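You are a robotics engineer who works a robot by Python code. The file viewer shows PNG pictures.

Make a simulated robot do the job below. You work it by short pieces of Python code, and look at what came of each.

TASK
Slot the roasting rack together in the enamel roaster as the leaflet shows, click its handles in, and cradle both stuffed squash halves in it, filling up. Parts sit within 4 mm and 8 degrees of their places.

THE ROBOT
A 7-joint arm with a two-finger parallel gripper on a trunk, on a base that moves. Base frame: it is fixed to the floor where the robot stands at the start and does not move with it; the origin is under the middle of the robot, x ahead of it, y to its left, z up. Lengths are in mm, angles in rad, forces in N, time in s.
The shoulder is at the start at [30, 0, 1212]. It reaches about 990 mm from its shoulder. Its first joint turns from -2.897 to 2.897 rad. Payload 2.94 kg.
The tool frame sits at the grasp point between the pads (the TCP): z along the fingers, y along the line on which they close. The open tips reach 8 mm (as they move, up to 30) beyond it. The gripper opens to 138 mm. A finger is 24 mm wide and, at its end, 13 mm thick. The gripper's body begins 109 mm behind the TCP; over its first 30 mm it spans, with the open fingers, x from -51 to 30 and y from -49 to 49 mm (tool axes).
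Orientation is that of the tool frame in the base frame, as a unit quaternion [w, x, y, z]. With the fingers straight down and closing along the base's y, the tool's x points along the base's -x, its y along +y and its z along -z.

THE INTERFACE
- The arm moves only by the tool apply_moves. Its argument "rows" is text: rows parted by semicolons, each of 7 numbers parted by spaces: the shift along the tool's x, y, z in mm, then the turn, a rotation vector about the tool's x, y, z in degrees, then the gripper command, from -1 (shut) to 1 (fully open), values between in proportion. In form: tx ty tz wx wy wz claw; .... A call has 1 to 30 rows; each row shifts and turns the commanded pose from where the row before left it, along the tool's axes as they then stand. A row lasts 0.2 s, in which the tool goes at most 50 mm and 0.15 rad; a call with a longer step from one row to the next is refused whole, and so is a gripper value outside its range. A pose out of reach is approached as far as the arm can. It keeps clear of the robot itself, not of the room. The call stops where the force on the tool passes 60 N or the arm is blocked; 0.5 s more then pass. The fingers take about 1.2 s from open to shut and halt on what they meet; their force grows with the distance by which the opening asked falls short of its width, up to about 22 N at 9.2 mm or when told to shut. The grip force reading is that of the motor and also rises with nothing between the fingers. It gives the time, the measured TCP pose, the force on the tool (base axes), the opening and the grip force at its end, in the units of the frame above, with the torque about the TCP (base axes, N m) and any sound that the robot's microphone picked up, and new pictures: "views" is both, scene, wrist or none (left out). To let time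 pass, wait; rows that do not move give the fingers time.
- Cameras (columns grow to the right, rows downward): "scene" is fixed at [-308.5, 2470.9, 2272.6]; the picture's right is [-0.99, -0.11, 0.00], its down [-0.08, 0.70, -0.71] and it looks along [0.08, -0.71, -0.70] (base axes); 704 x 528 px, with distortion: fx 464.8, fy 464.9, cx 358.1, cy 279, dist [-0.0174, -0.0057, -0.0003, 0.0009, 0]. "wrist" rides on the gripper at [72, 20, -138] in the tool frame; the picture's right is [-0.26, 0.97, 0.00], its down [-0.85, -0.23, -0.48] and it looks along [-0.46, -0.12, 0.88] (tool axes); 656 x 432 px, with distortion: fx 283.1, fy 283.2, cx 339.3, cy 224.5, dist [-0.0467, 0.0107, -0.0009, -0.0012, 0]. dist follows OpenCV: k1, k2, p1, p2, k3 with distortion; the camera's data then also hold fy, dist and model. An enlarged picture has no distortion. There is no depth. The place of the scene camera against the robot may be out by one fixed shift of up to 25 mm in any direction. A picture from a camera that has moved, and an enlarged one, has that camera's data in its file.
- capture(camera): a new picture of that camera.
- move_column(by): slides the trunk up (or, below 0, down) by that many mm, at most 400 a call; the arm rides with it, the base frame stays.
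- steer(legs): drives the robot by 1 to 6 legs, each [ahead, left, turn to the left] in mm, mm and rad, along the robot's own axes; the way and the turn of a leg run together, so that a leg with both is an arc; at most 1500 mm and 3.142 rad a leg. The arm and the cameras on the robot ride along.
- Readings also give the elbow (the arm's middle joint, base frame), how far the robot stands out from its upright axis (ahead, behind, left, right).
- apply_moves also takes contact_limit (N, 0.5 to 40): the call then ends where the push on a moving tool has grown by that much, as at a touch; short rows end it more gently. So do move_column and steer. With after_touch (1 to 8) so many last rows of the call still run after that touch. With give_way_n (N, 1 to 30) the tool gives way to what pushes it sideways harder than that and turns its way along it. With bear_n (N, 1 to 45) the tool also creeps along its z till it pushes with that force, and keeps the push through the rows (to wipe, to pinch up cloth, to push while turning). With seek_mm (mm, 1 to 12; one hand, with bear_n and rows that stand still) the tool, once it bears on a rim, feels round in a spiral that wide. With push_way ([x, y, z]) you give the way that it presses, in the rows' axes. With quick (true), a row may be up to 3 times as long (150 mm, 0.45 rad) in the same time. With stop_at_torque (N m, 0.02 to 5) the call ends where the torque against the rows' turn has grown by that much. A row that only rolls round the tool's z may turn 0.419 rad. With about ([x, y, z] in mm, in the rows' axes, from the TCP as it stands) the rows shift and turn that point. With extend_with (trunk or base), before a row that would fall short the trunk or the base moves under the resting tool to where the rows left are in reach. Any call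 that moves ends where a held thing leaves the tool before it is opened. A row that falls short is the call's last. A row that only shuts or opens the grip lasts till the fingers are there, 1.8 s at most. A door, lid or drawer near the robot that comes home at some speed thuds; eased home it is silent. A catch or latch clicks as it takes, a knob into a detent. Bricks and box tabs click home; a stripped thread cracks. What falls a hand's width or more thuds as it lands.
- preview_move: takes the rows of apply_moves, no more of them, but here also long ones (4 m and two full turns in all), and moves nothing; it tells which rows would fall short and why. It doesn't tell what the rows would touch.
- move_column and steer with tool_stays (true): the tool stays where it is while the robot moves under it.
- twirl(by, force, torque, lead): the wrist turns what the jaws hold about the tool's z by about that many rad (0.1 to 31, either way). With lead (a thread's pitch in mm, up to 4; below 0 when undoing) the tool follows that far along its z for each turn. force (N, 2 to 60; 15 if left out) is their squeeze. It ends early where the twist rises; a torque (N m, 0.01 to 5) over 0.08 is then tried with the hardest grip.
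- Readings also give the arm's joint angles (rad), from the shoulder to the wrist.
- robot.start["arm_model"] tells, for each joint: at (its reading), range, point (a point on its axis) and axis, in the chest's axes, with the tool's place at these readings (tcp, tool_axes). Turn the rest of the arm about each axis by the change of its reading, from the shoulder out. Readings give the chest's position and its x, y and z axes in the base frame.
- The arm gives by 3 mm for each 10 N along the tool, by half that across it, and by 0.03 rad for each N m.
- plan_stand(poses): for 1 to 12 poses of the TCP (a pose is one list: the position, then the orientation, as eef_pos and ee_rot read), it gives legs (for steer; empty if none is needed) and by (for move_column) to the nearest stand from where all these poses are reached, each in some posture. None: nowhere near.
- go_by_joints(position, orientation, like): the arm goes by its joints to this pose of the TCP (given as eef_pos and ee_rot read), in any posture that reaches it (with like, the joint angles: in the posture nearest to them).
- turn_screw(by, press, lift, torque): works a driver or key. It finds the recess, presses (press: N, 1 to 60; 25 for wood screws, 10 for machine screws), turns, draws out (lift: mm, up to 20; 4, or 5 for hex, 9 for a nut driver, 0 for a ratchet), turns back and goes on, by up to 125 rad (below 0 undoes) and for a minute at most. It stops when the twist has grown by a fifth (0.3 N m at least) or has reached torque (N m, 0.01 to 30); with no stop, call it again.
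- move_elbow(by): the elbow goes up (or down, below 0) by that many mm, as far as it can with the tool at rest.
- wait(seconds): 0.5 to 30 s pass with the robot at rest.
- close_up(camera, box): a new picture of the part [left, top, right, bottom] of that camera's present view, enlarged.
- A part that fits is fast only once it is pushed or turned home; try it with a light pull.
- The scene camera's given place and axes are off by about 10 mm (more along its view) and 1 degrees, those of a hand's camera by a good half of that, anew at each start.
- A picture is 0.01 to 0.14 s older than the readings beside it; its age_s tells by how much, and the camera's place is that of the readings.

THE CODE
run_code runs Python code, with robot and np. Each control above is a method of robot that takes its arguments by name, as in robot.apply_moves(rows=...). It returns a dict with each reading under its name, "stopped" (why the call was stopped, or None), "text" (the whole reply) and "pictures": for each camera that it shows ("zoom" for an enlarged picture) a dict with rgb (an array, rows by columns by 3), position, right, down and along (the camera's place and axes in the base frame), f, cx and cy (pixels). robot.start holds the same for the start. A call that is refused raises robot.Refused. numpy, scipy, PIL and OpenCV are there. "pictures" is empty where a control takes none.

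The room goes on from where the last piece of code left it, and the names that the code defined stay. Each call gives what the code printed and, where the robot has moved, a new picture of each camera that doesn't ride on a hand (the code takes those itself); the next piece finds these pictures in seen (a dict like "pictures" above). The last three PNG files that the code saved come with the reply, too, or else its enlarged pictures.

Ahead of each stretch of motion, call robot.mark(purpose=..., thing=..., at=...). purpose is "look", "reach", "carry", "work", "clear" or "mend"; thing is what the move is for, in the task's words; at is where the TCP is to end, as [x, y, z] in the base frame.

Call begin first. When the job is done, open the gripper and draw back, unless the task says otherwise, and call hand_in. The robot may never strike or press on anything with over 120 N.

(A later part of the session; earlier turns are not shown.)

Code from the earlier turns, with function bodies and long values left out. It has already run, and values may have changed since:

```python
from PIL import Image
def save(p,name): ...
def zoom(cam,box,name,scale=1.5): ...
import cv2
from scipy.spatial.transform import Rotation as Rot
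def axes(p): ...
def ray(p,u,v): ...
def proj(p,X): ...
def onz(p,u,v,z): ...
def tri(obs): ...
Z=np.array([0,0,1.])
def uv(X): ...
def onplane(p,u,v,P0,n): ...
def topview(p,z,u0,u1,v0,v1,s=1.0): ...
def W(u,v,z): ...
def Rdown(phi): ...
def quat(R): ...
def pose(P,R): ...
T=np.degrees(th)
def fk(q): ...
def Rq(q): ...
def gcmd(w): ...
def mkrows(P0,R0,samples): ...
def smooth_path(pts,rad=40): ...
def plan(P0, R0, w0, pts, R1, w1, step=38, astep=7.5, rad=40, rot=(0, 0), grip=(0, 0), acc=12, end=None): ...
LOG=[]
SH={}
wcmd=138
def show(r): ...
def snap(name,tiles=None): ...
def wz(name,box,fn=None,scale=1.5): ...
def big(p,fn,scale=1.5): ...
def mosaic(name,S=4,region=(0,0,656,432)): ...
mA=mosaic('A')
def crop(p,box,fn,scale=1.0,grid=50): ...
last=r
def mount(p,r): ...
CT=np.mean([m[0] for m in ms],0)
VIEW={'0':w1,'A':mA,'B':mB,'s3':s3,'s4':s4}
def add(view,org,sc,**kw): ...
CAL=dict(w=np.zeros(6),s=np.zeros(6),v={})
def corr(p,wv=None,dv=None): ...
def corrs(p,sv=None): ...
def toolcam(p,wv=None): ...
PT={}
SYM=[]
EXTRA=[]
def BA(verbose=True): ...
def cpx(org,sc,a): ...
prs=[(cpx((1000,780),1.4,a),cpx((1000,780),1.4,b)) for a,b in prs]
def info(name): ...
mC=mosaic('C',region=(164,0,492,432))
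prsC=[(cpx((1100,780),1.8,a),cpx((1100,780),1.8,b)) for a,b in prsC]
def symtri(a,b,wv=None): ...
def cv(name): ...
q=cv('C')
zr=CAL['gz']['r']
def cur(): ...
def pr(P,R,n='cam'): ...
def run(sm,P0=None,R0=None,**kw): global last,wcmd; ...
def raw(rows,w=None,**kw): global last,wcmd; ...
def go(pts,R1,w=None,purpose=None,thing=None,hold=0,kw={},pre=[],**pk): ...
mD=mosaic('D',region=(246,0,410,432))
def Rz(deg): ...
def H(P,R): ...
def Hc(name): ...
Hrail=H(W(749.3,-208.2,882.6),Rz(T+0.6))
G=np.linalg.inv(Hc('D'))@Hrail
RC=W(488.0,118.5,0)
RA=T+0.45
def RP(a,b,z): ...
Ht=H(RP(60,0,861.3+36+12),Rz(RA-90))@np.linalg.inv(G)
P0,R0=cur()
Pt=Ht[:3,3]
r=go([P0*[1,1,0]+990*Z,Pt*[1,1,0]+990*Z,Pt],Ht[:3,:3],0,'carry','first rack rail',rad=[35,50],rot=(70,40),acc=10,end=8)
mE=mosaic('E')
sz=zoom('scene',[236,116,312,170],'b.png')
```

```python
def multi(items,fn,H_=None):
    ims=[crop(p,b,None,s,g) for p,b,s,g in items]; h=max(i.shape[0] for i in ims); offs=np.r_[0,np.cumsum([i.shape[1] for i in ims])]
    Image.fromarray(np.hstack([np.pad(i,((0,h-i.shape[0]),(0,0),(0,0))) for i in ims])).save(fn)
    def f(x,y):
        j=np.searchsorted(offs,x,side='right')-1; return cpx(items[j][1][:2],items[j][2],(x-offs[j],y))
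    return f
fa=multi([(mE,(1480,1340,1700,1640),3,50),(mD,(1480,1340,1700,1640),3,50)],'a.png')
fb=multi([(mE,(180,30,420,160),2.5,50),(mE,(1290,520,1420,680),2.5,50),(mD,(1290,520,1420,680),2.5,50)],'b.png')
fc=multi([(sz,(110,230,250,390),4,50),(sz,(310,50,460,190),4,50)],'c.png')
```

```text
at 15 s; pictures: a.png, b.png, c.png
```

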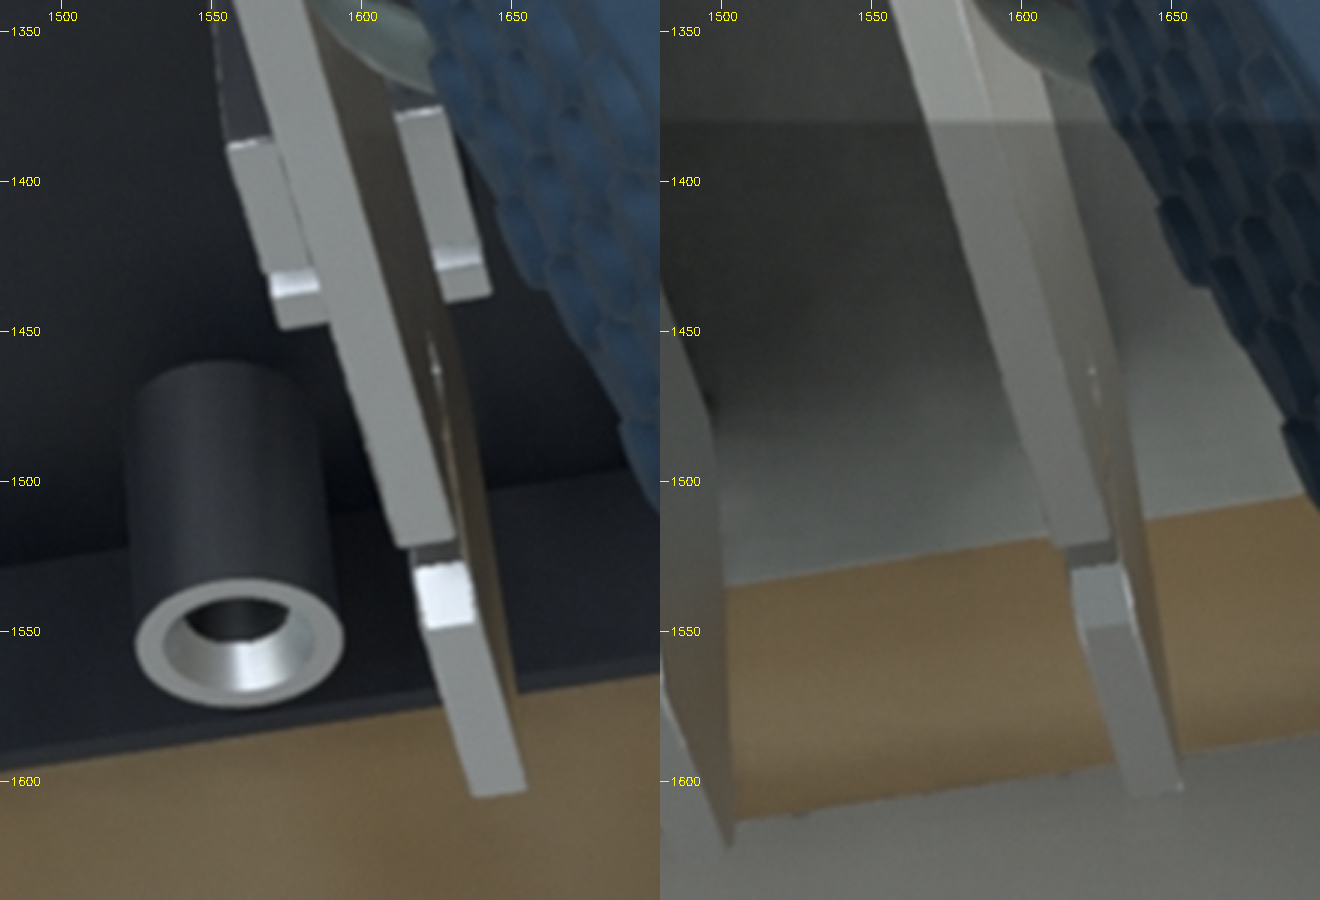

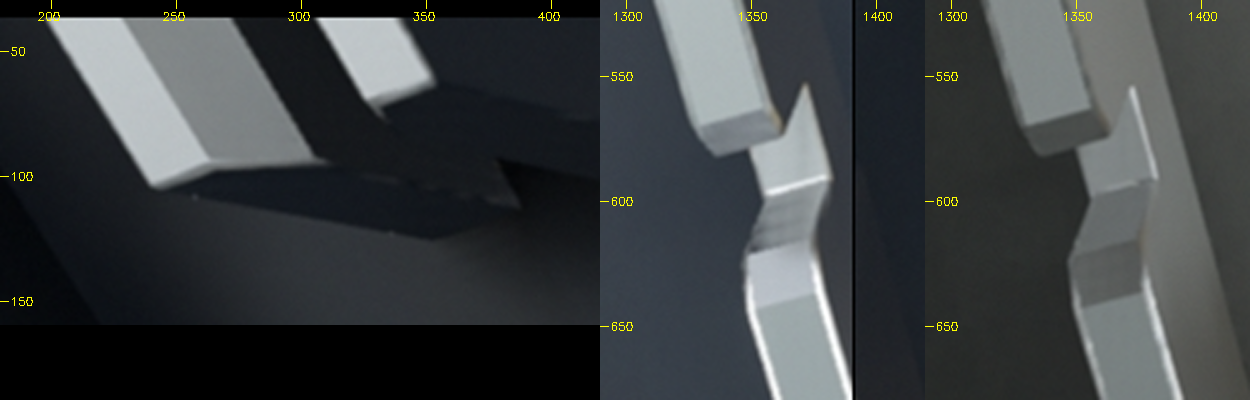

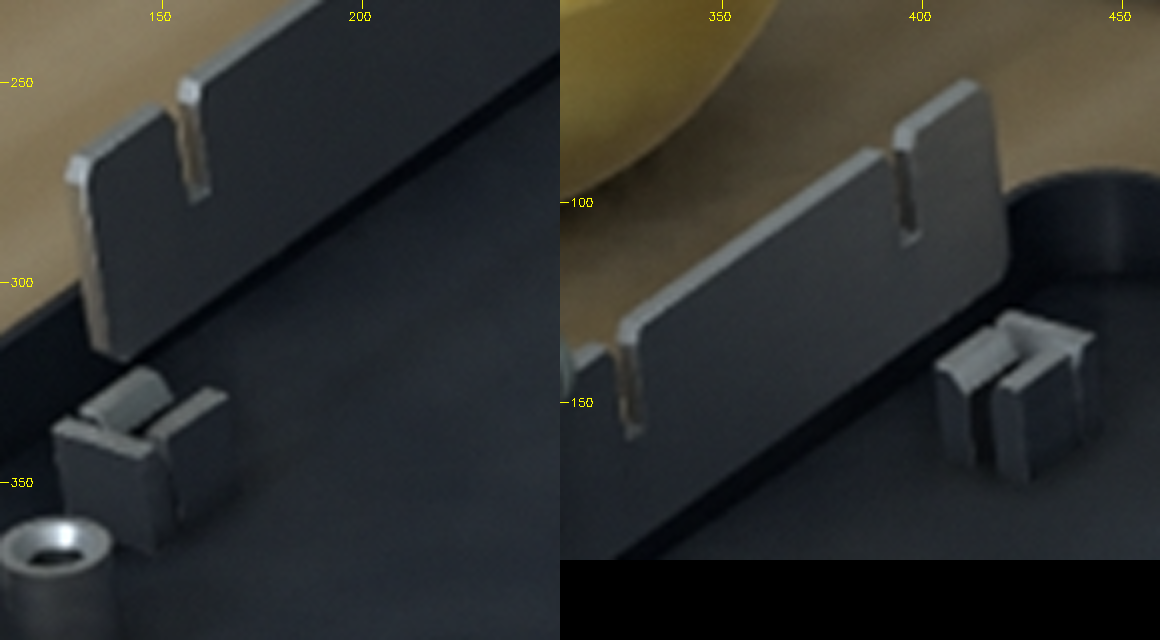

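```python
def addp(view,**kw): add(view,(0,0),1,**kw)
addp('E',sRF=fa(240,642),kRF1=fa(227,147),kRF2=fa(442,110),kRF3=fa(281,330),kRF4=fa(492,293),kLN1=fb(152,187),kLN2=fb(436,79))
add('A',(1800,500),1.6,kLN1=(357,174),kLN2=(324,268),kLF1=(158,721),kLF2=(133,790),kLN3=(471,189),kLN4=(436,281),kLF3=(257,733),kLF4=(229,801))
addp('s4',kRF1=fc(1008,391),kRF2=fc(936,365),kRF3=fc(1096,335),kRF4=fc(1009,309),kLF1=fc(228,395),kLF3=fc(145,459),kLF4=fc(53,430))
BA(False); print('cam in tool',CT+CAL['w'][:3])
def roaster():
    global RC,RA
    c={n:np.mean([PT[n+str(i)] for i in (1,2,3,4)],0) for n in ['kRN','kRF','kLN','kLF']}
    for n in ['sRN','sRF','sLN','sLF']: c[n]=PT[n]
    RC=np.mean(list(c.values()),0)*[1,1,0]; d=sum(v*(1 if n[1]=='L' else -1) for n,v in c.items()); RA=np.degrees(np.arctan2(d[1],d[0]))-90
    print('RC',uv(RC),'RA',RA-T)
    for n,v in c.items(): print(n,ro(v))
def ro(P): return Rz(RA).T@(np.array(P)[:3]-RC)
roaster()
zr=CAL['gz']['r']; q=cv('D')
a=onz(q,*fb(1113,300),zr); a0=onz(q,*fb(1059,116),zr); b=onz(q,*fa(1108,623),zr); b0=onz(q,*fa(1083,543),zr)
print(uv(a0),uv(a),uv(b0),uv(b))
s2=(a+a0)/2; s4_=(b+b0)/2; d=(s4_-s2); print(np.linalg.norm(d)); d/=np.linalg.norm(d)
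Hrail=H(s2+53*d,Rz(np.degrees(np.arctan2(d[1],d[0]))))
G=np.linalg.inv(Hc('D'))@Hrail; print(G[:3,3],np.degrees(Rot.from_matrix(G[:3,:3]@np.diag([-1,1,-1])).as_rotvec()))
Hn=Hc('E')@G
for x in (-160,0,160): print(ro(Hn@[x,0,-36,1]))
qs=corrs(sz)
for n,p_ in [('L slot',fc(178,92)),('R slot',fc(890,142)),('Lbot',fc(113,356)),('Lend',fc(75,180)),('Lend',fc(98,342))]: print(n,ro(onplane(qs,*p_,Hn[:3,3],Hn[:3,1])))
```

```text
0 rms 0.23 [] (array([-0. ,  0.2,  0.1]), array([ 0.05, -0.03,  0.06]))
A rms 0.52 [] (array([ 0.32, -0.16, -0.3 ]), array([-0.06, -0.11, -0.03]))
B rms 0.64 [] (array([-0.53, -0.21, -0.12]), array([ 0.02,  0.07, -0.03]))
s3 rms 0.46 [] 
s4 rms 0.62 [('kRF1', array([ 2.4, -0.6]))] 
C rms 0.33 [] (array([ 0.16, -0.01,  0.09]), array([-0.03,  0.02,  0.09]))
E rms 0.27 [] (array([0.02, 0.15, 0.2 ]), array([-0.01,  0.01, -0.  ]))
mount [ 5.58 -1.17  0.98] [ 0.76 -0.55 -0.32] sd [0.72 0.35 3.95] [0.1  0.11 0.08]
{'c': np.float64(904.1), 'k': np.float64(861.6), 'r': np.float64(883.0), 's': np.float64(865.8)}
cam in tool [  77.74   18.   -135.51]
RC [486.45 118.     0.  ] RA 0.4757566873149095
kRN [ -59.95 -155.19  861.64]
kRF [  59.98 -155.14  861.65]
kLN [-59.84 155.31 861.64]
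kLF [ 60.   155.37 861.64]
sRN [ -40.06 -201.75  865.8 ]
sRF [  40.03 -201.8   865.75]
sLN [-40.13 201.46 865.83]
sLF [ 39.97 201.74 865.86]
[ 690.17 -208.47  882.96] [ 699.13 -208.35  882.96] [ 875.93 -206.45  882.96] [ 884.68 -206.24  882.96]
185.66490114056688
[ 1.35 -0.14  7.23] [0.3  0.38 0.  ]
[ 61.76 159.99 870.94]
[ 62.61   0.   872.16]
[  63.46 -159.99  873.38]
L slot [ 62.03 131.8  907.15]
R slot [  63.43 -132.08  909.05]
Lbot [ 61.78 157.57 872.34]
Lend [ 61.88 159.23 904.51]
Lend [ 61.78 160.48 876.26]
at 15 s; pictures: none, as the robot has not moved
```

```python
def where(G,xs=(-160,0,160),dz=-36):
    P,R=cur(); Hn=H(P,R)@G
    for x in xs: print('   part',ro(Hn@[x,0,dz,1]))
    print('   up',np.degrees(Rz(RA).T@Hn[:3,2])[:2]); return Hn
Ht=H(RP(60,0,864+36),Rz(RA-90))@np.linalg.inv(G)
r=go([Ht[:3,3]],Ht[:3,:3],0,'carry','first rack rail',acc=4,end=3)
where(G);
```

```text
3 rows to [546.56 117.19 907.24]
t 16.0 stop None | uvz [546.56 119.15 908.1 ] head -89.73 tiltUV [ 0.35 -0.09] | F [-0.34 -1.01 -1.1 ] M [ 0.04 -0.03 -0.02] w 3.8 gf 20.3
    joint angles: [-1.29, 0.873, -0.918, 2.131, 1.119, 0.738, 1.166]
    joints allow a turn about the tool's z of: [1.92, -6.109]
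cam [546.24 117.82 909.2 ] head -89.80 [ 0.26 -0.06]
   part [ 60.43 160.87 866.87]
   part [ 59.66   0.87 865.98]
   part [  58.89 -159.12  865.09]
   up [ 0.04 -0.32]
at 16 s; pictures: scene
```

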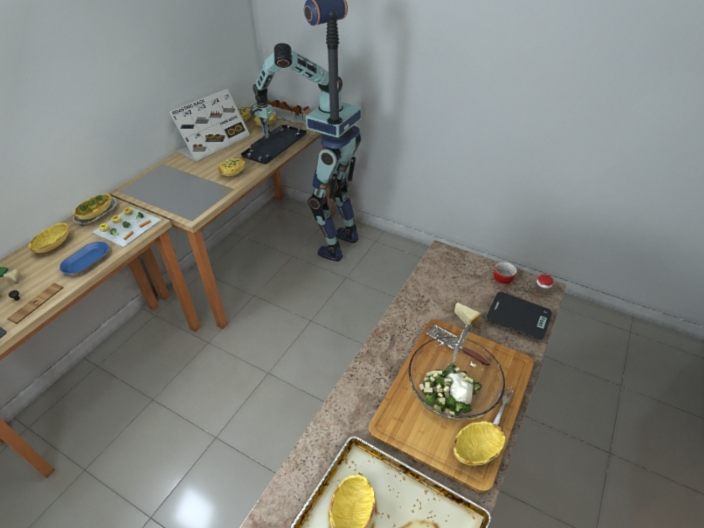

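```python
def blend(Ht,f=0.6):
    P,R=cur(); Pn=P+f*(Ht[:3,3]-P); Pn[2]=Ht[2,3]
    return Pn,R@Rot.from_rotvec(f*Rot.from_matrix(R.T@Ht[:3,:3]).as_rotvec()).as_matrix()
def lower(Pn,Rn,lim,step=4,first=1,**kw):
    P,R=cur(); n=int(np.ceil((P[2]-Pn[2])/step)); sm=[]
    rv=Rot.from_matrix(R.T@Rn).as_rotvec()
    for i in range(1,n+1):
        f=min(1,i/first); Pi=P+f*(Pn-P); Pi[2]=P[2]+(Pn[2]-P[2])*i/n; sm.append((Pi,R@Rot.from_rotvec(f*rv).as_matrix(),wcmd))
    return run(sm,P,R,contact_limit=lim,**kw)
Ht=H(RP(60,0,841+36),Rz(RA-90))@np.linalg.inv(G)
Pn,Rn=blend(Ht); robot.mark(purpose='carry',thing='first rack rail',at=[float(v) for v in Pn])
r=lower(Pn,Rn,6,step=3.5); where(G)
sz=zoom('scene',[236,116,312,170],'b.png')
p=zoom('wrist',[345,305,425,395],'a.png')
```

```text
t 18.3 stop stopped in row 8: the force on the tool changed by as much as was asked; the commanded pose now lies on the row's line, as far along as the tool got | uvz [545.83 118.3  887.5 ] head -89.64 tiltUV [ 0.51 -0.47] | F [-0.28 -0.88  0.4 ] M [-0.09 -0.   -0.04] w 3.8 gf 19.8
    joint angles: [-1.265, 0.918, -0.876, 2.126, 1.18, 0.707, 1.126]
    joints allow a turn about the tool's z of: [1.92, -6.109]
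    stopped in row 8: the force on the tool changed by as much as was asked; the commanded pose now lies on the row's line, as far along as the tool got
cam [545.48 118.43 886.87] head -89.75 [ 0.59 -0.43]
   part [ 59.76 161.21 843.5 ]
   part [ 59.15   1.21 843.63]
   part [  58.53 -158.78  843.76]
   up [-0.28  0.05]
at 18 s; pictures: scene, b.png, a.png
```

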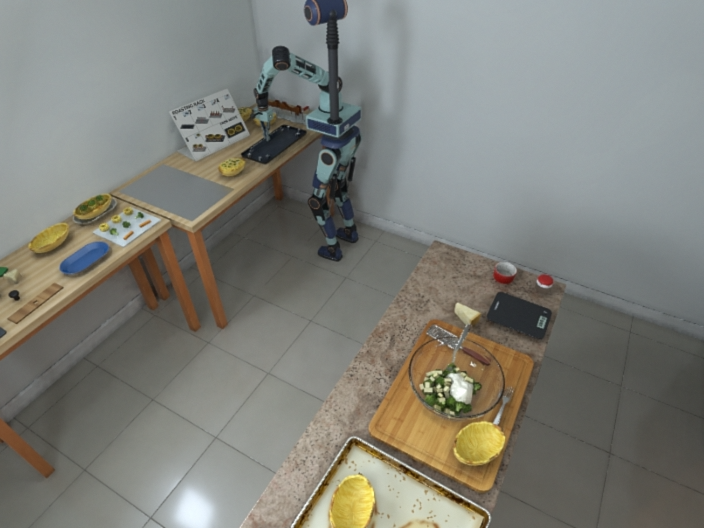

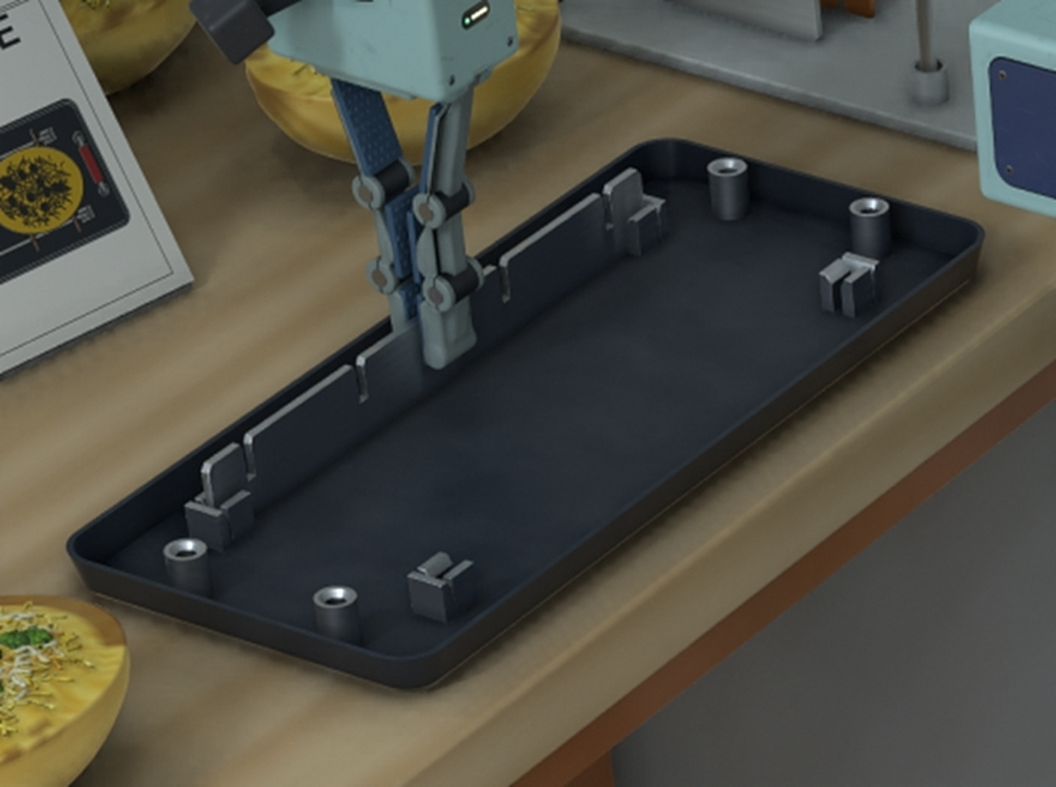

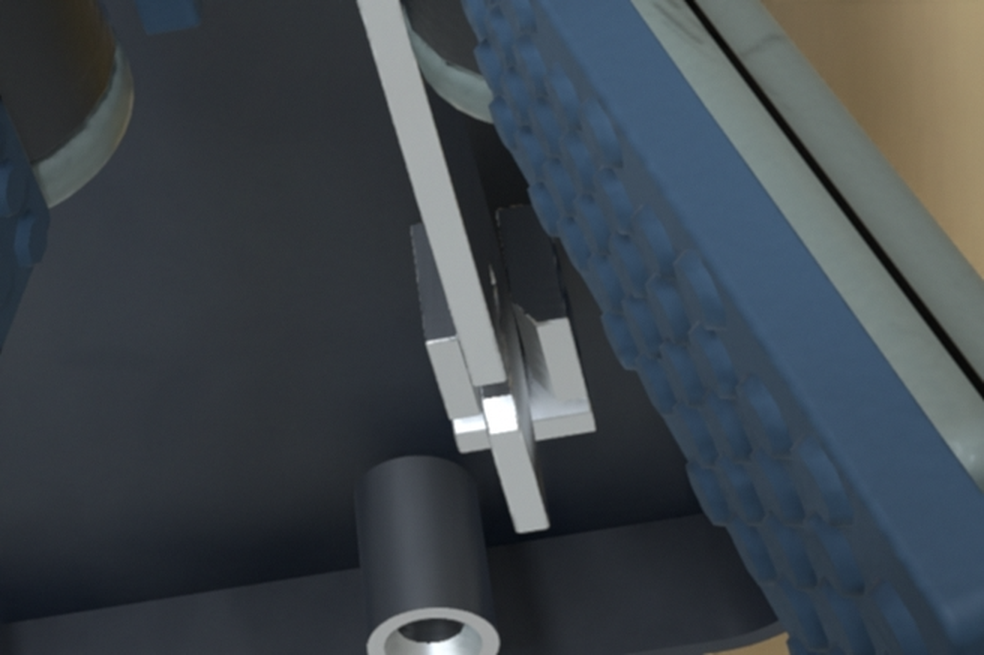

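```python
P0,R0=cur()
robot.mark(purpose='clear',thing='first rack rail',at=[float(v) for v in P0])
r=raw([[0]],14)
Pt=W(747.9,-240.5,938)
r=go([P0*[1,1,0]+975*Z,Pt*[1,1,0]+975*Z,Pt],Rdown(T+0.6),14,'reach','second rack rail',rad=[45,30],rot=(45,25),acc=11,end=8)
mF=mosaic('F',region=(164,0,492,432)); VIEW['F']=mF; info('F')
def railpts():
    o=[(-160,-33),(-160,-3),(-157,0)]
    for s in (-133,-53,53,133): o+=[(s-4.5,0),(s-2.5,-2),(s-2.5,-18),(s+2.5,-18),(s+2.5,-2),(s+4.5,0)]
    return o+[(157,0),(160,-3),(160,-33),(157,-36),(-157,-36)]
def overlay(q,parts,col=(0,255,0)):
    im=np.ascontiguousarray(q['rgb']).astype(np.uint8).copy()
    for Hp,o in parts:
        for y in (-1.9,1.9):
            X=(Hp@np.array([[x,y,z,1] for x,z in o]).T).T[:,:3]
            cv2.polylines(im,[np.round(proj(q,X)*16).astype(np.int32)],True,col,1,cv2.LINE_AA,4)
    return dict(q,rgb=im)
Hrail=H(W(747.9,-240.9,883),Rz(T+0.6))
crop(overlay(cv('F'),[(Hrail,railpts())]),(850,400,1850,1600),'a.png',1,100)
```

```text
t 19.3 stop None | uvz [545.71 117.28 886.3 ] head -89.64 tiltUV [ 0.51 -0.47] | F [0.75 0.53 1.  ] M [-0.02 -0.01  0.  ] w 13.9 gf 0.1
    mean force: [0.47, -0.19, 0.02]
    joint angles: [-1.265, 0.916, -0.874, 2.129, 1.182, 0.705, 1.122]
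    joints allow a turn about the tool's z of: [1.92, -6.109]
cam [545.15 118.64 887.38] head -89.76 [ 0.55 -0.35]
18 rows to [ 747.9 -240.5  938. ]
t 23.4 stop None | uvz [ 750.21 -240.74  937.  ] head 0.91 tiltUV [-0.5   0.13] | F [-0.6  0.4 -0.2] M [ 0.04 -0.01  0.01] w 13.9 gf 0.1
    joint angles: [-0.138, 0.981, -0.663, 1.445, 0.675, 0.958, -0.728]
    joints allow a turn about the tool's z of: [4.014, -3.316]
cam [ 750.23 -240.26  939.31] head 0.95 [-0.27  0.2 ]
read [ 750.21 -240.74  937.  ] head 0.91 [-0.5   0.13]
cam [ 750.23 -240.26  939.31] head 0.95 [-0.27  0.2 ]
fk [ 751.06 -241.18  936.65] head 1.00 [-0.38  0.08]
at 23 s; pictures: scene, a.png
```

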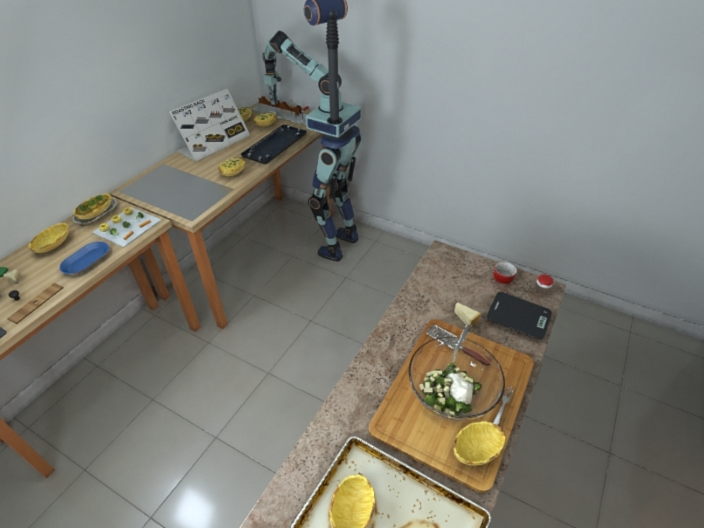

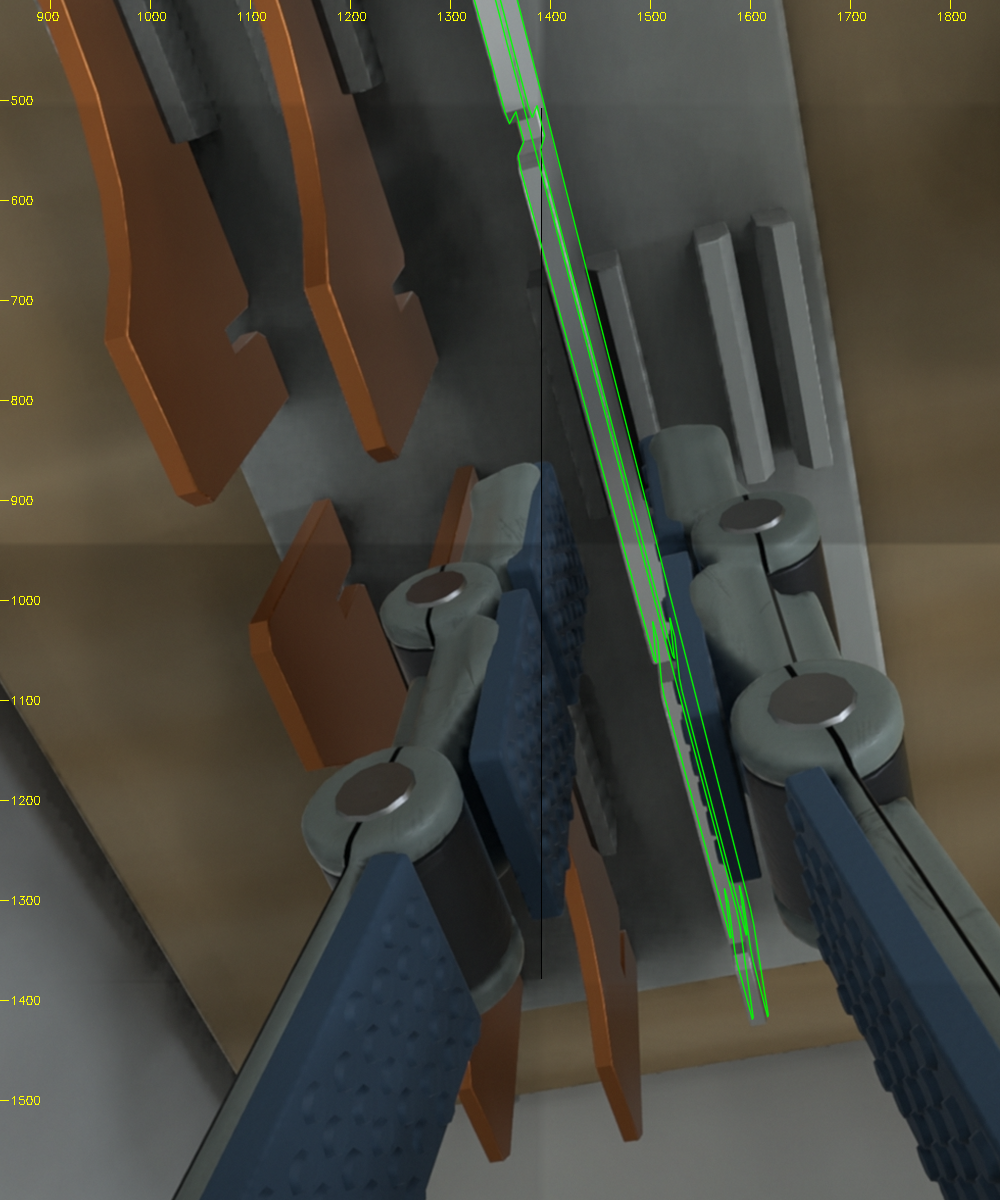

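```python
def est(p,r):
    q=corr(p); Pf,Rf,_=fk(r['joint angles']); C=np.array(r['chest axes']).T; Pf=C@Pf+r['chest position']; Rf=C@Rf
    P=0.4*q['Ptool']+0.25*(np.array(r['eef_pos'])+0.7*Z)+0.35*(Pf+0.9*Z)
    return P,Rot.from_matrix([q['Rtool'],Rq(r['ee_rot']),Rf]).mean().as_matrix()
def cur(): return est(robot.capture(camera='wrist')['pictures']['wrist'],last)
def ce(p,r=None):
    q=corr(p); P,R=est(p,r or last); return corr(p,None,np.r_[P-q['Ptool'],Rot.from_matrix(R@q['Rtool'].T).as_rotvec()])
r=go([W(748.3,-240.6,890.5)],Rdown(T+0.65),14,'reach','second rack rail',acc=9,end=6)
assert r['stopped'] is None and np.linalg.norm(r['contact_force'])<4
r=raw([[0]],0)
mG=mosaic('G',region=(246,0,410,432)); VIEW['G']=mG
ov=overlay(ce(mG),[(Hrail,railpts())])
fa=multi([(mG,(1520,1440,1700,1640),3,50),(mG,(1270,500,1420,700),3,50)],'a.png')
crop(ov,(1050,40,1750,1850),'b.png',0.7,100);
```

```text
5 rows to [ 748.3 -240.6  890.5]
t 24.6 stop None | uvz [ 748.08 -240.55  890.6 ] head 0.33 tiltUV [0.22 0.05] | F [0.74 0.31 1.2 ] M [ 0.02 -0.03  0.  ] w 13.7 gf 0.0
    joint angles: [-0.113, 1.045, -0.611, 1.456, 0.71, 0.864, -0.744]
    joints allow a turn about the tool's z of: [4.014, -3.316]
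cam [ 748.53 -240.4   890.88] head 0.39 [ 0.21 -0.04]
t 25.1 stop None | uvz [ 749.02 -240.48  889.7 ] head 0.33 tiltUV [0.22 0.05] | F [ 0.1 -0.5 -0.3] M [0.   0.   0.01] w 4.0 gf 19.7
    mean force: [0.2, -0.1, 1.21]
    joint angles: [-0.113, 1.047, -0.611, 1.457, 0.71, 0.862, -0.744]
    joints allow a turn about the tool's z of: [4.014, -3.316]
cam [ 749.23 -240.87  890.24] head 0.41 [ 0.25 -0.11]
at 25 s; pictures: scene, a.png, b.png
```

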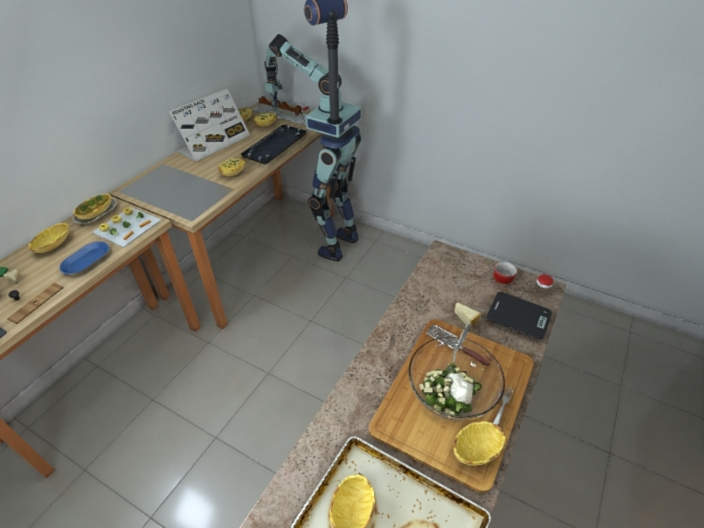

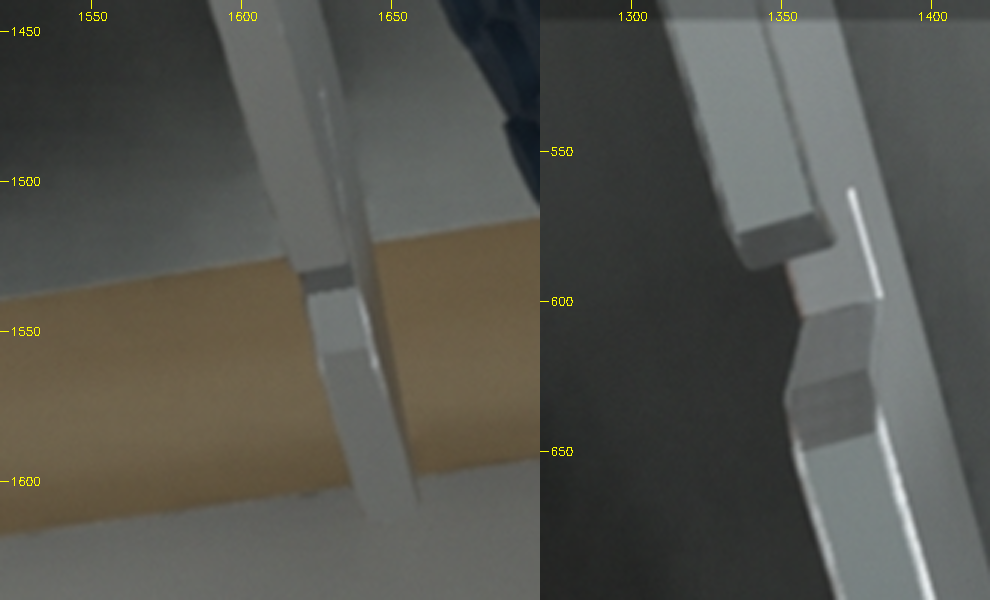

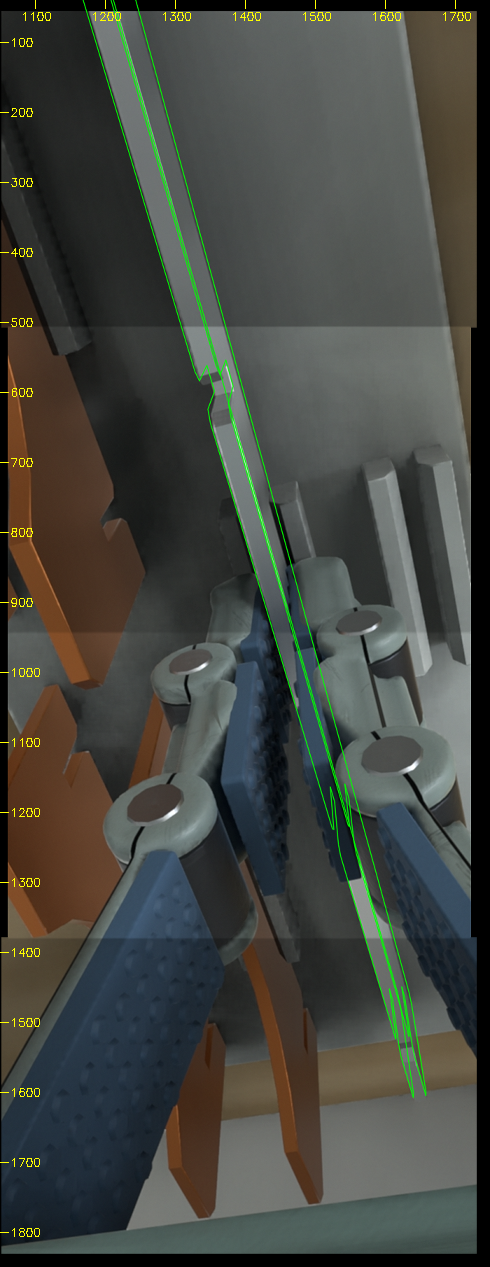

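```python
q=ce(mG); zr=883.2
a=onz(q,*fa(837,441),zr); a0=onz(q,*fa(776,222),zr); b=onz(q,*fa(345,351),zr); b0=onz(q,*fa(321,268),zr)
s2=(a+a0)/2; s4_=(b+b0)/2; d=(s4_-s2); print(np.linalg.norm(d)); d/=np.linalg.norm(d)
Hrail=H(s2+53*d,Rz(np.degrees(np.arctan2(d[1],d[0]))))
G=np.linalg.inv(H(q['Ptool'],q['Rtool']))@Hrail; print(G[:3,3],np.degrees(Rot.from_matrix(G[:3,:3]@np.diag([-1,1,-1])).as_rotvec()))
Ht=H(RP(-60,0,861.6+36+8),Rz(RA-90))@np.linalg.inv(G); pr(Ht[:3,3],Ht[:3,:3],'target')
P0,R0=cur(); Pt=Ht[:3,3]
r=go([P0*[1,1,0]+995*Z,Pt*[1,1,0]+985*Z,Pt],Ht[:3,:3],0,'carry','second rack rail',rad=[35,50],rot=(80,40),acc=10,end=6)
where(G)
mH=mosaic('H',region=(246,108,410,432)); VIEW['H']=mH
fa=multi([(mH,(1520,1340,1760,1640),3,50),(mH,(1270,500,1420,700),3,50)],'a.png')
sz=zoom('scene',[236,116,312,170],'b.png')
print([ (n,proj(ce(mH),PT[n])) for n in ['kRN1','kRN2','kRN3','kRN4','sRN']])
```

```text
187.04989336047288
[0.41 0.26 7.04] [-0.11  0.25 -0.13]
target [426.21 117.12 912.64] head -89.65 [-0.11 -0.25]
22 rows to [426.21 117.12 912.64]
t 29.8 stop None | uvz [424.08 117.56 910.5 ] head -89.32 tiltUV [ 0.   -0.41] | F [ 0.59  0.14 -1.1 ] M [-0.01 -0.    0.01] w 4.0 gf 19.7
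    joint angles: [-1.578, 0.728, -0.93, 2.449, 1.244, 0.592, 1.159]
    joints allow a turn about the tool's z of: [1.92, -6.283]
cam [423.68 117.35 911.83] head -89.33 [-0.05 -0.51]
   part [-63.37 160.06 868.09]
   part [-62.49   0.06 868.79]
   part [ -61.61 -159.93  869.49]
   up [-0.06  0.25]
[('kRN1', array([1582.07, 1402.43])), ('kRN2', array([1656.63, 1389.67])), ('kRN3', array([1600.36, 1463.51])), ('kRN4', array([1673.37, 1452.22])), ('sRN', array([1738.47, 1547.19]))]
at 30 s; pictures: scene, a.png, b.png
```

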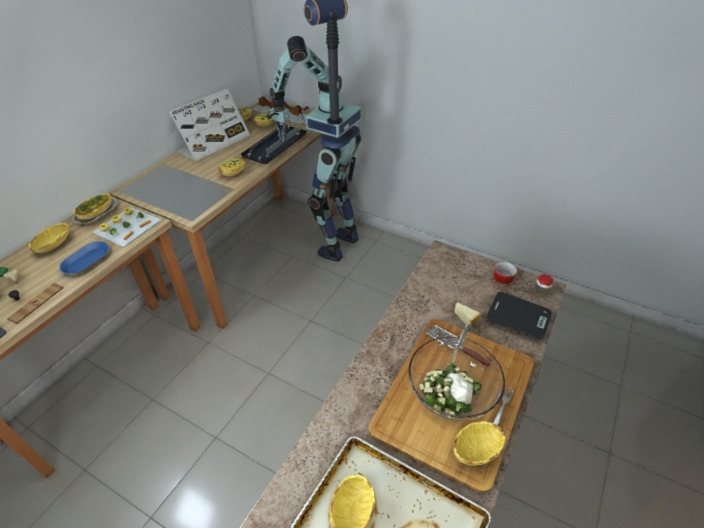

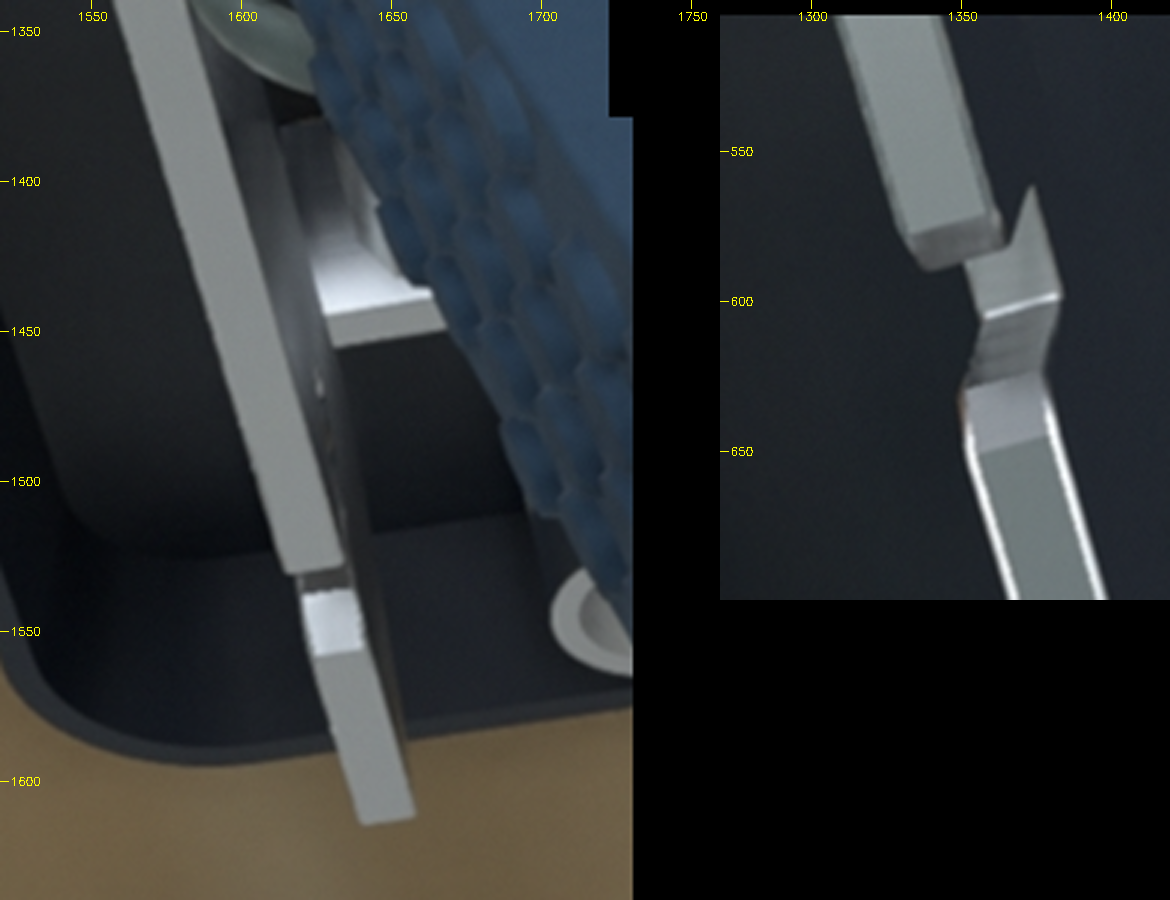

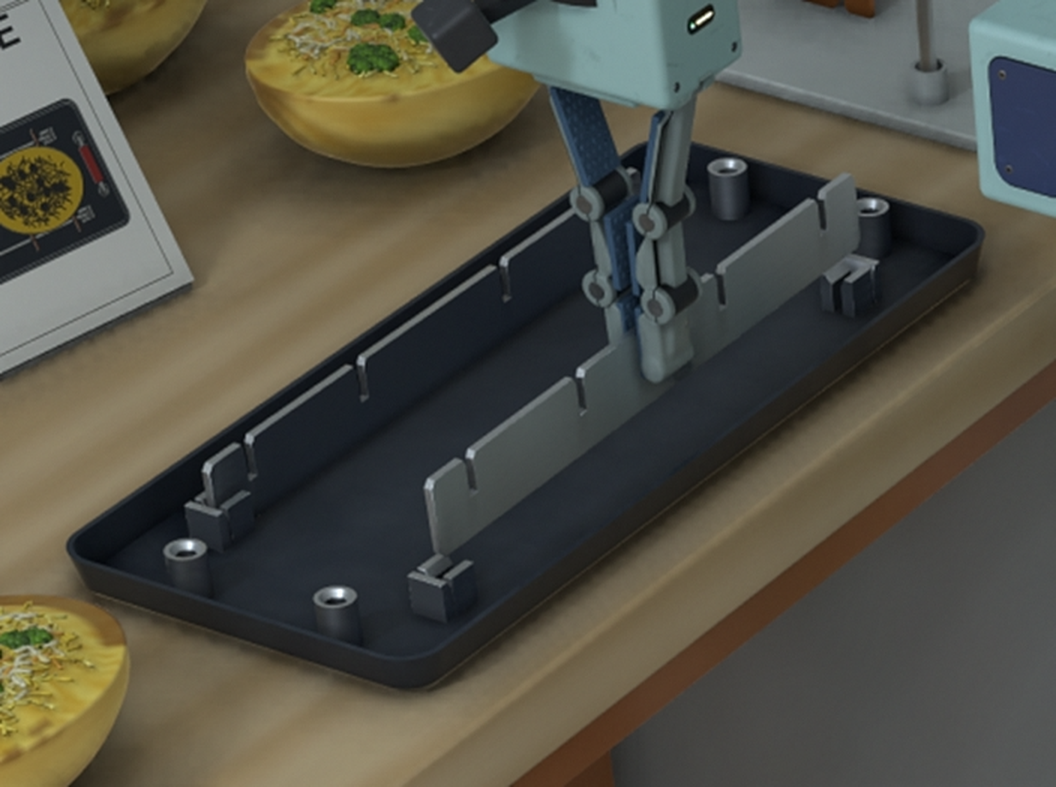

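```python
Ht=H(RP(-60,0.7,841+36),Rz(RA-90))@np.linalg.inv(G)
Pn,_=blend(Ht,0.9); _,Rn=blend(Ht,0.5); robot.mark(purpose='carry',thing='second rack rail',at=[float(v) for v in Pn])
r=lower(Pn,Rn,6,step=3.5); where(G)
sz=zoom('scene',[236,116,312,170],'b.png')
p=zoom('wrist',[345,305,425,395],'a.png')
```

```text
t 32.2 stop stopped in row 8: the force on the tool changed by as much as was asked; the commanded pose now lies on the row's line, as far along as the tool got | uvz [425.93 115.73 885.9 ] head -89.48 tiltUV [-0.35  0.09] | F [-0.48  0.12 -0.2 ] M [0.18 0.02 0.05] w 4.0 gf 20.2
    joint angles: [-1.48, 0.782, -0.827, 2.435, 1.381, 0.56, 1.031]
    joints allow a turn about the tool's z of: [1.92, -6.283]
    stopped in row 8: the force on the tool changed by as much as was asked; the commanded pose now lies on the row's line, as far along as the tool got
cam [426.55 116.32 886.06] head -89.43 [-0.31  0.08]
   part [-60.41 159.45 843.97]
   part [-59.82  -0.55 843.03]
   part [ -59.22 -160.54  842.08]
   up [ 0.2  -0.34]
at 32 s; pictures: scene, b.png, a.png
```

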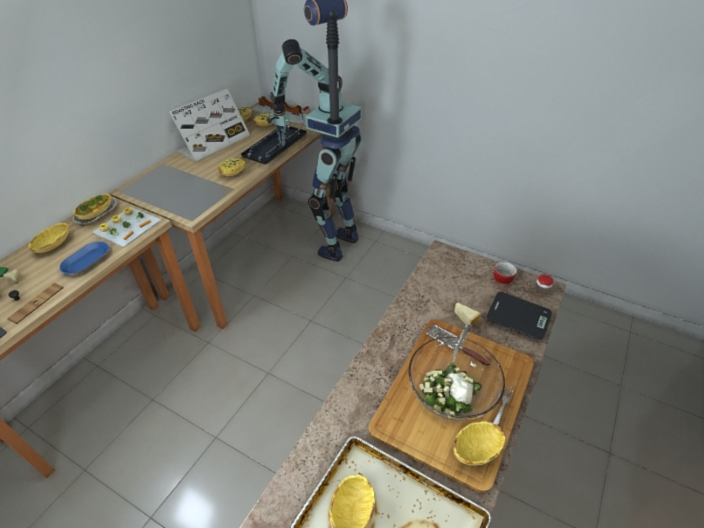

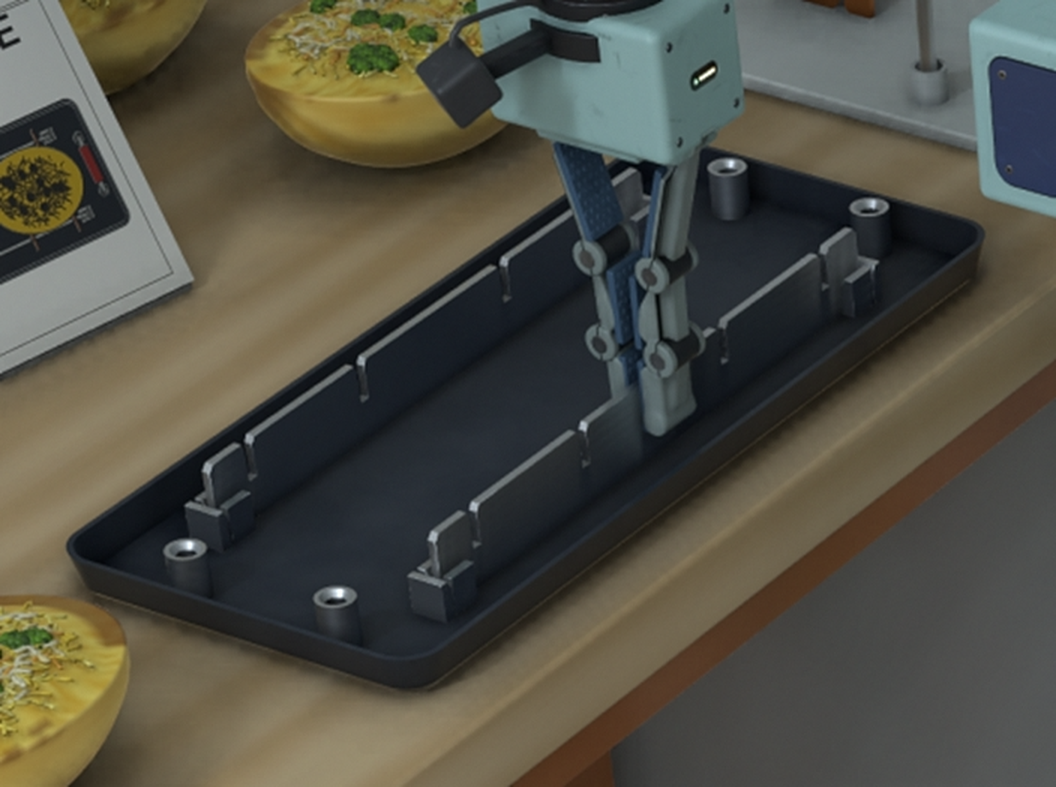

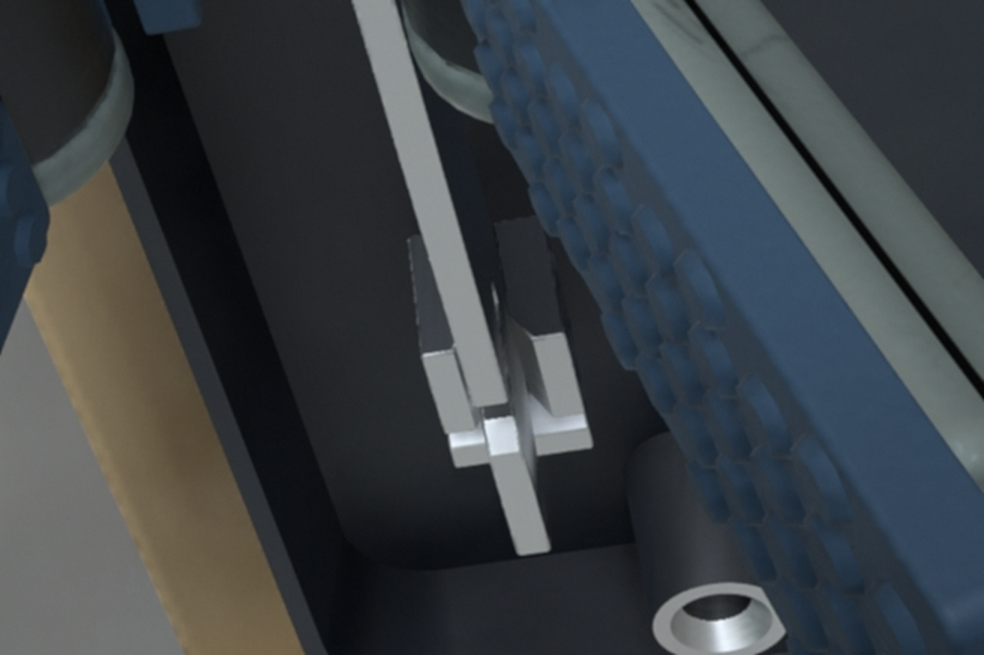

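```python
for n in ['c1a','c1b','c1c','c2a','c2b','c3b','c4b']: print(n,uv(PT[n]))
Rs=Rz(T+0.62)
HC={1:H((PT['c1a']+PT['c1b'])/2-1.75*Rs[:,1],Rs),2:H((PT['c2a']+PT['c2b'])/2-1.75*Rs[:,1],Rs),3:H(PT['c3b']-47*Rs[:,0]-1.75*Rs[:,1],Rs),4:H(PT['c4b']-47*Rs[:,0]-1.75*Rs[:,1],Rs)}
for i in HC: print(i,uv(HC[i][:3,3]))
def inpart(q,px,Hp,y=1.9): return (np.linalg.inv(Hp)@np.r_[onplane(q,*px,(Hp@[0,y,0,1])[:3],Hp[:3,1]),1])[:3]
for a in [(741,622),(698,513),(682,503),(640,546),(621,501),(665,458),(665,433),(603,817),(570,798)]: print('C',inpart(cv('C'),cpx((720,450),1.8,a),HC[1]))
for a in [(288,290),(340,294),(385,313),(419,347),(446,392),(455,440),(451,485),(437,535),(416,590),(436,79),(399,161),(407,178),(255,168)]: print('A',inpart(cv('A'),cpx((100,800),1.4,a),HC[1]))
# stand block top
print(uv(tri([(cv('C'),*cpx((720,450),1.8,(521,158))),(ce(mF,SH['F']['r']),850+351,400+94)])[0]), uv(tri([(cv('C'),*cpx((720,450),1.8,(219,247))),(cv('B'),*cpx((930,550),2.2,(491,822))),(cv('A'),*cpx((100,800),1.4,(403,420)))])[0]))
```

```text
c1a [ 611.3  -275.01  904.13]
c1b [ 705.24 -273.73  904.1 ]
c1c [ 584.31 -274.95  904.27]
c2a [ 611.47 -308.12  904.17]
c2b [ 705.39 -306.69  904.07]
c3b [ 886.16 -272.23  904.08]
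c4b [ 886.48 -305.25  904.06]
1 [ 658.29 -276.12  904.12]
2 [ 658.45 -309.15  904.12]
3 [ 839.18 -274.49  904.08]
4 [ 839.5  -307.51  904.06]
C [ 77.46   1.9  -55.72]
C [ 64.48   1.9  -56.38]
C [ 62.27   1.9  -53.03]
C [ 62.13   1.9  -37.39]
C [ 57.27   1.9  -37.5 ]
C [ 57.26   1.9  -53.53]
C [ 55.22   1.9  -56.44]
C [77.72  1.9  -3.93]
C [73.72  1.9   0.3 ]
A [-47.45   1.9    0.42]
A [-39.6    1.9  -10.83]
A [-28.59   1.9  -19.74]
A [-14.87   1.9  -24.95]
A [  1.19   1.9  -27.49]
A [ 15.3   1.9 -25. ]
A [ 26.27   1.9  -19.34]
A [ 36.48   1.9  -10.61]
A [46.36  1.9   0.23]
A [-78.3    1.9  -55.42]
A [-63.13   1.9  -37.78]
A [-58.03   1.9  -38.24]
A [-78.09   1.9   -3.5 ]
[ 682.95 -270.7   863.65] [ 682.97 -303.74  862.38]
at 32 s; pictures: none, as the robot has not moved
```

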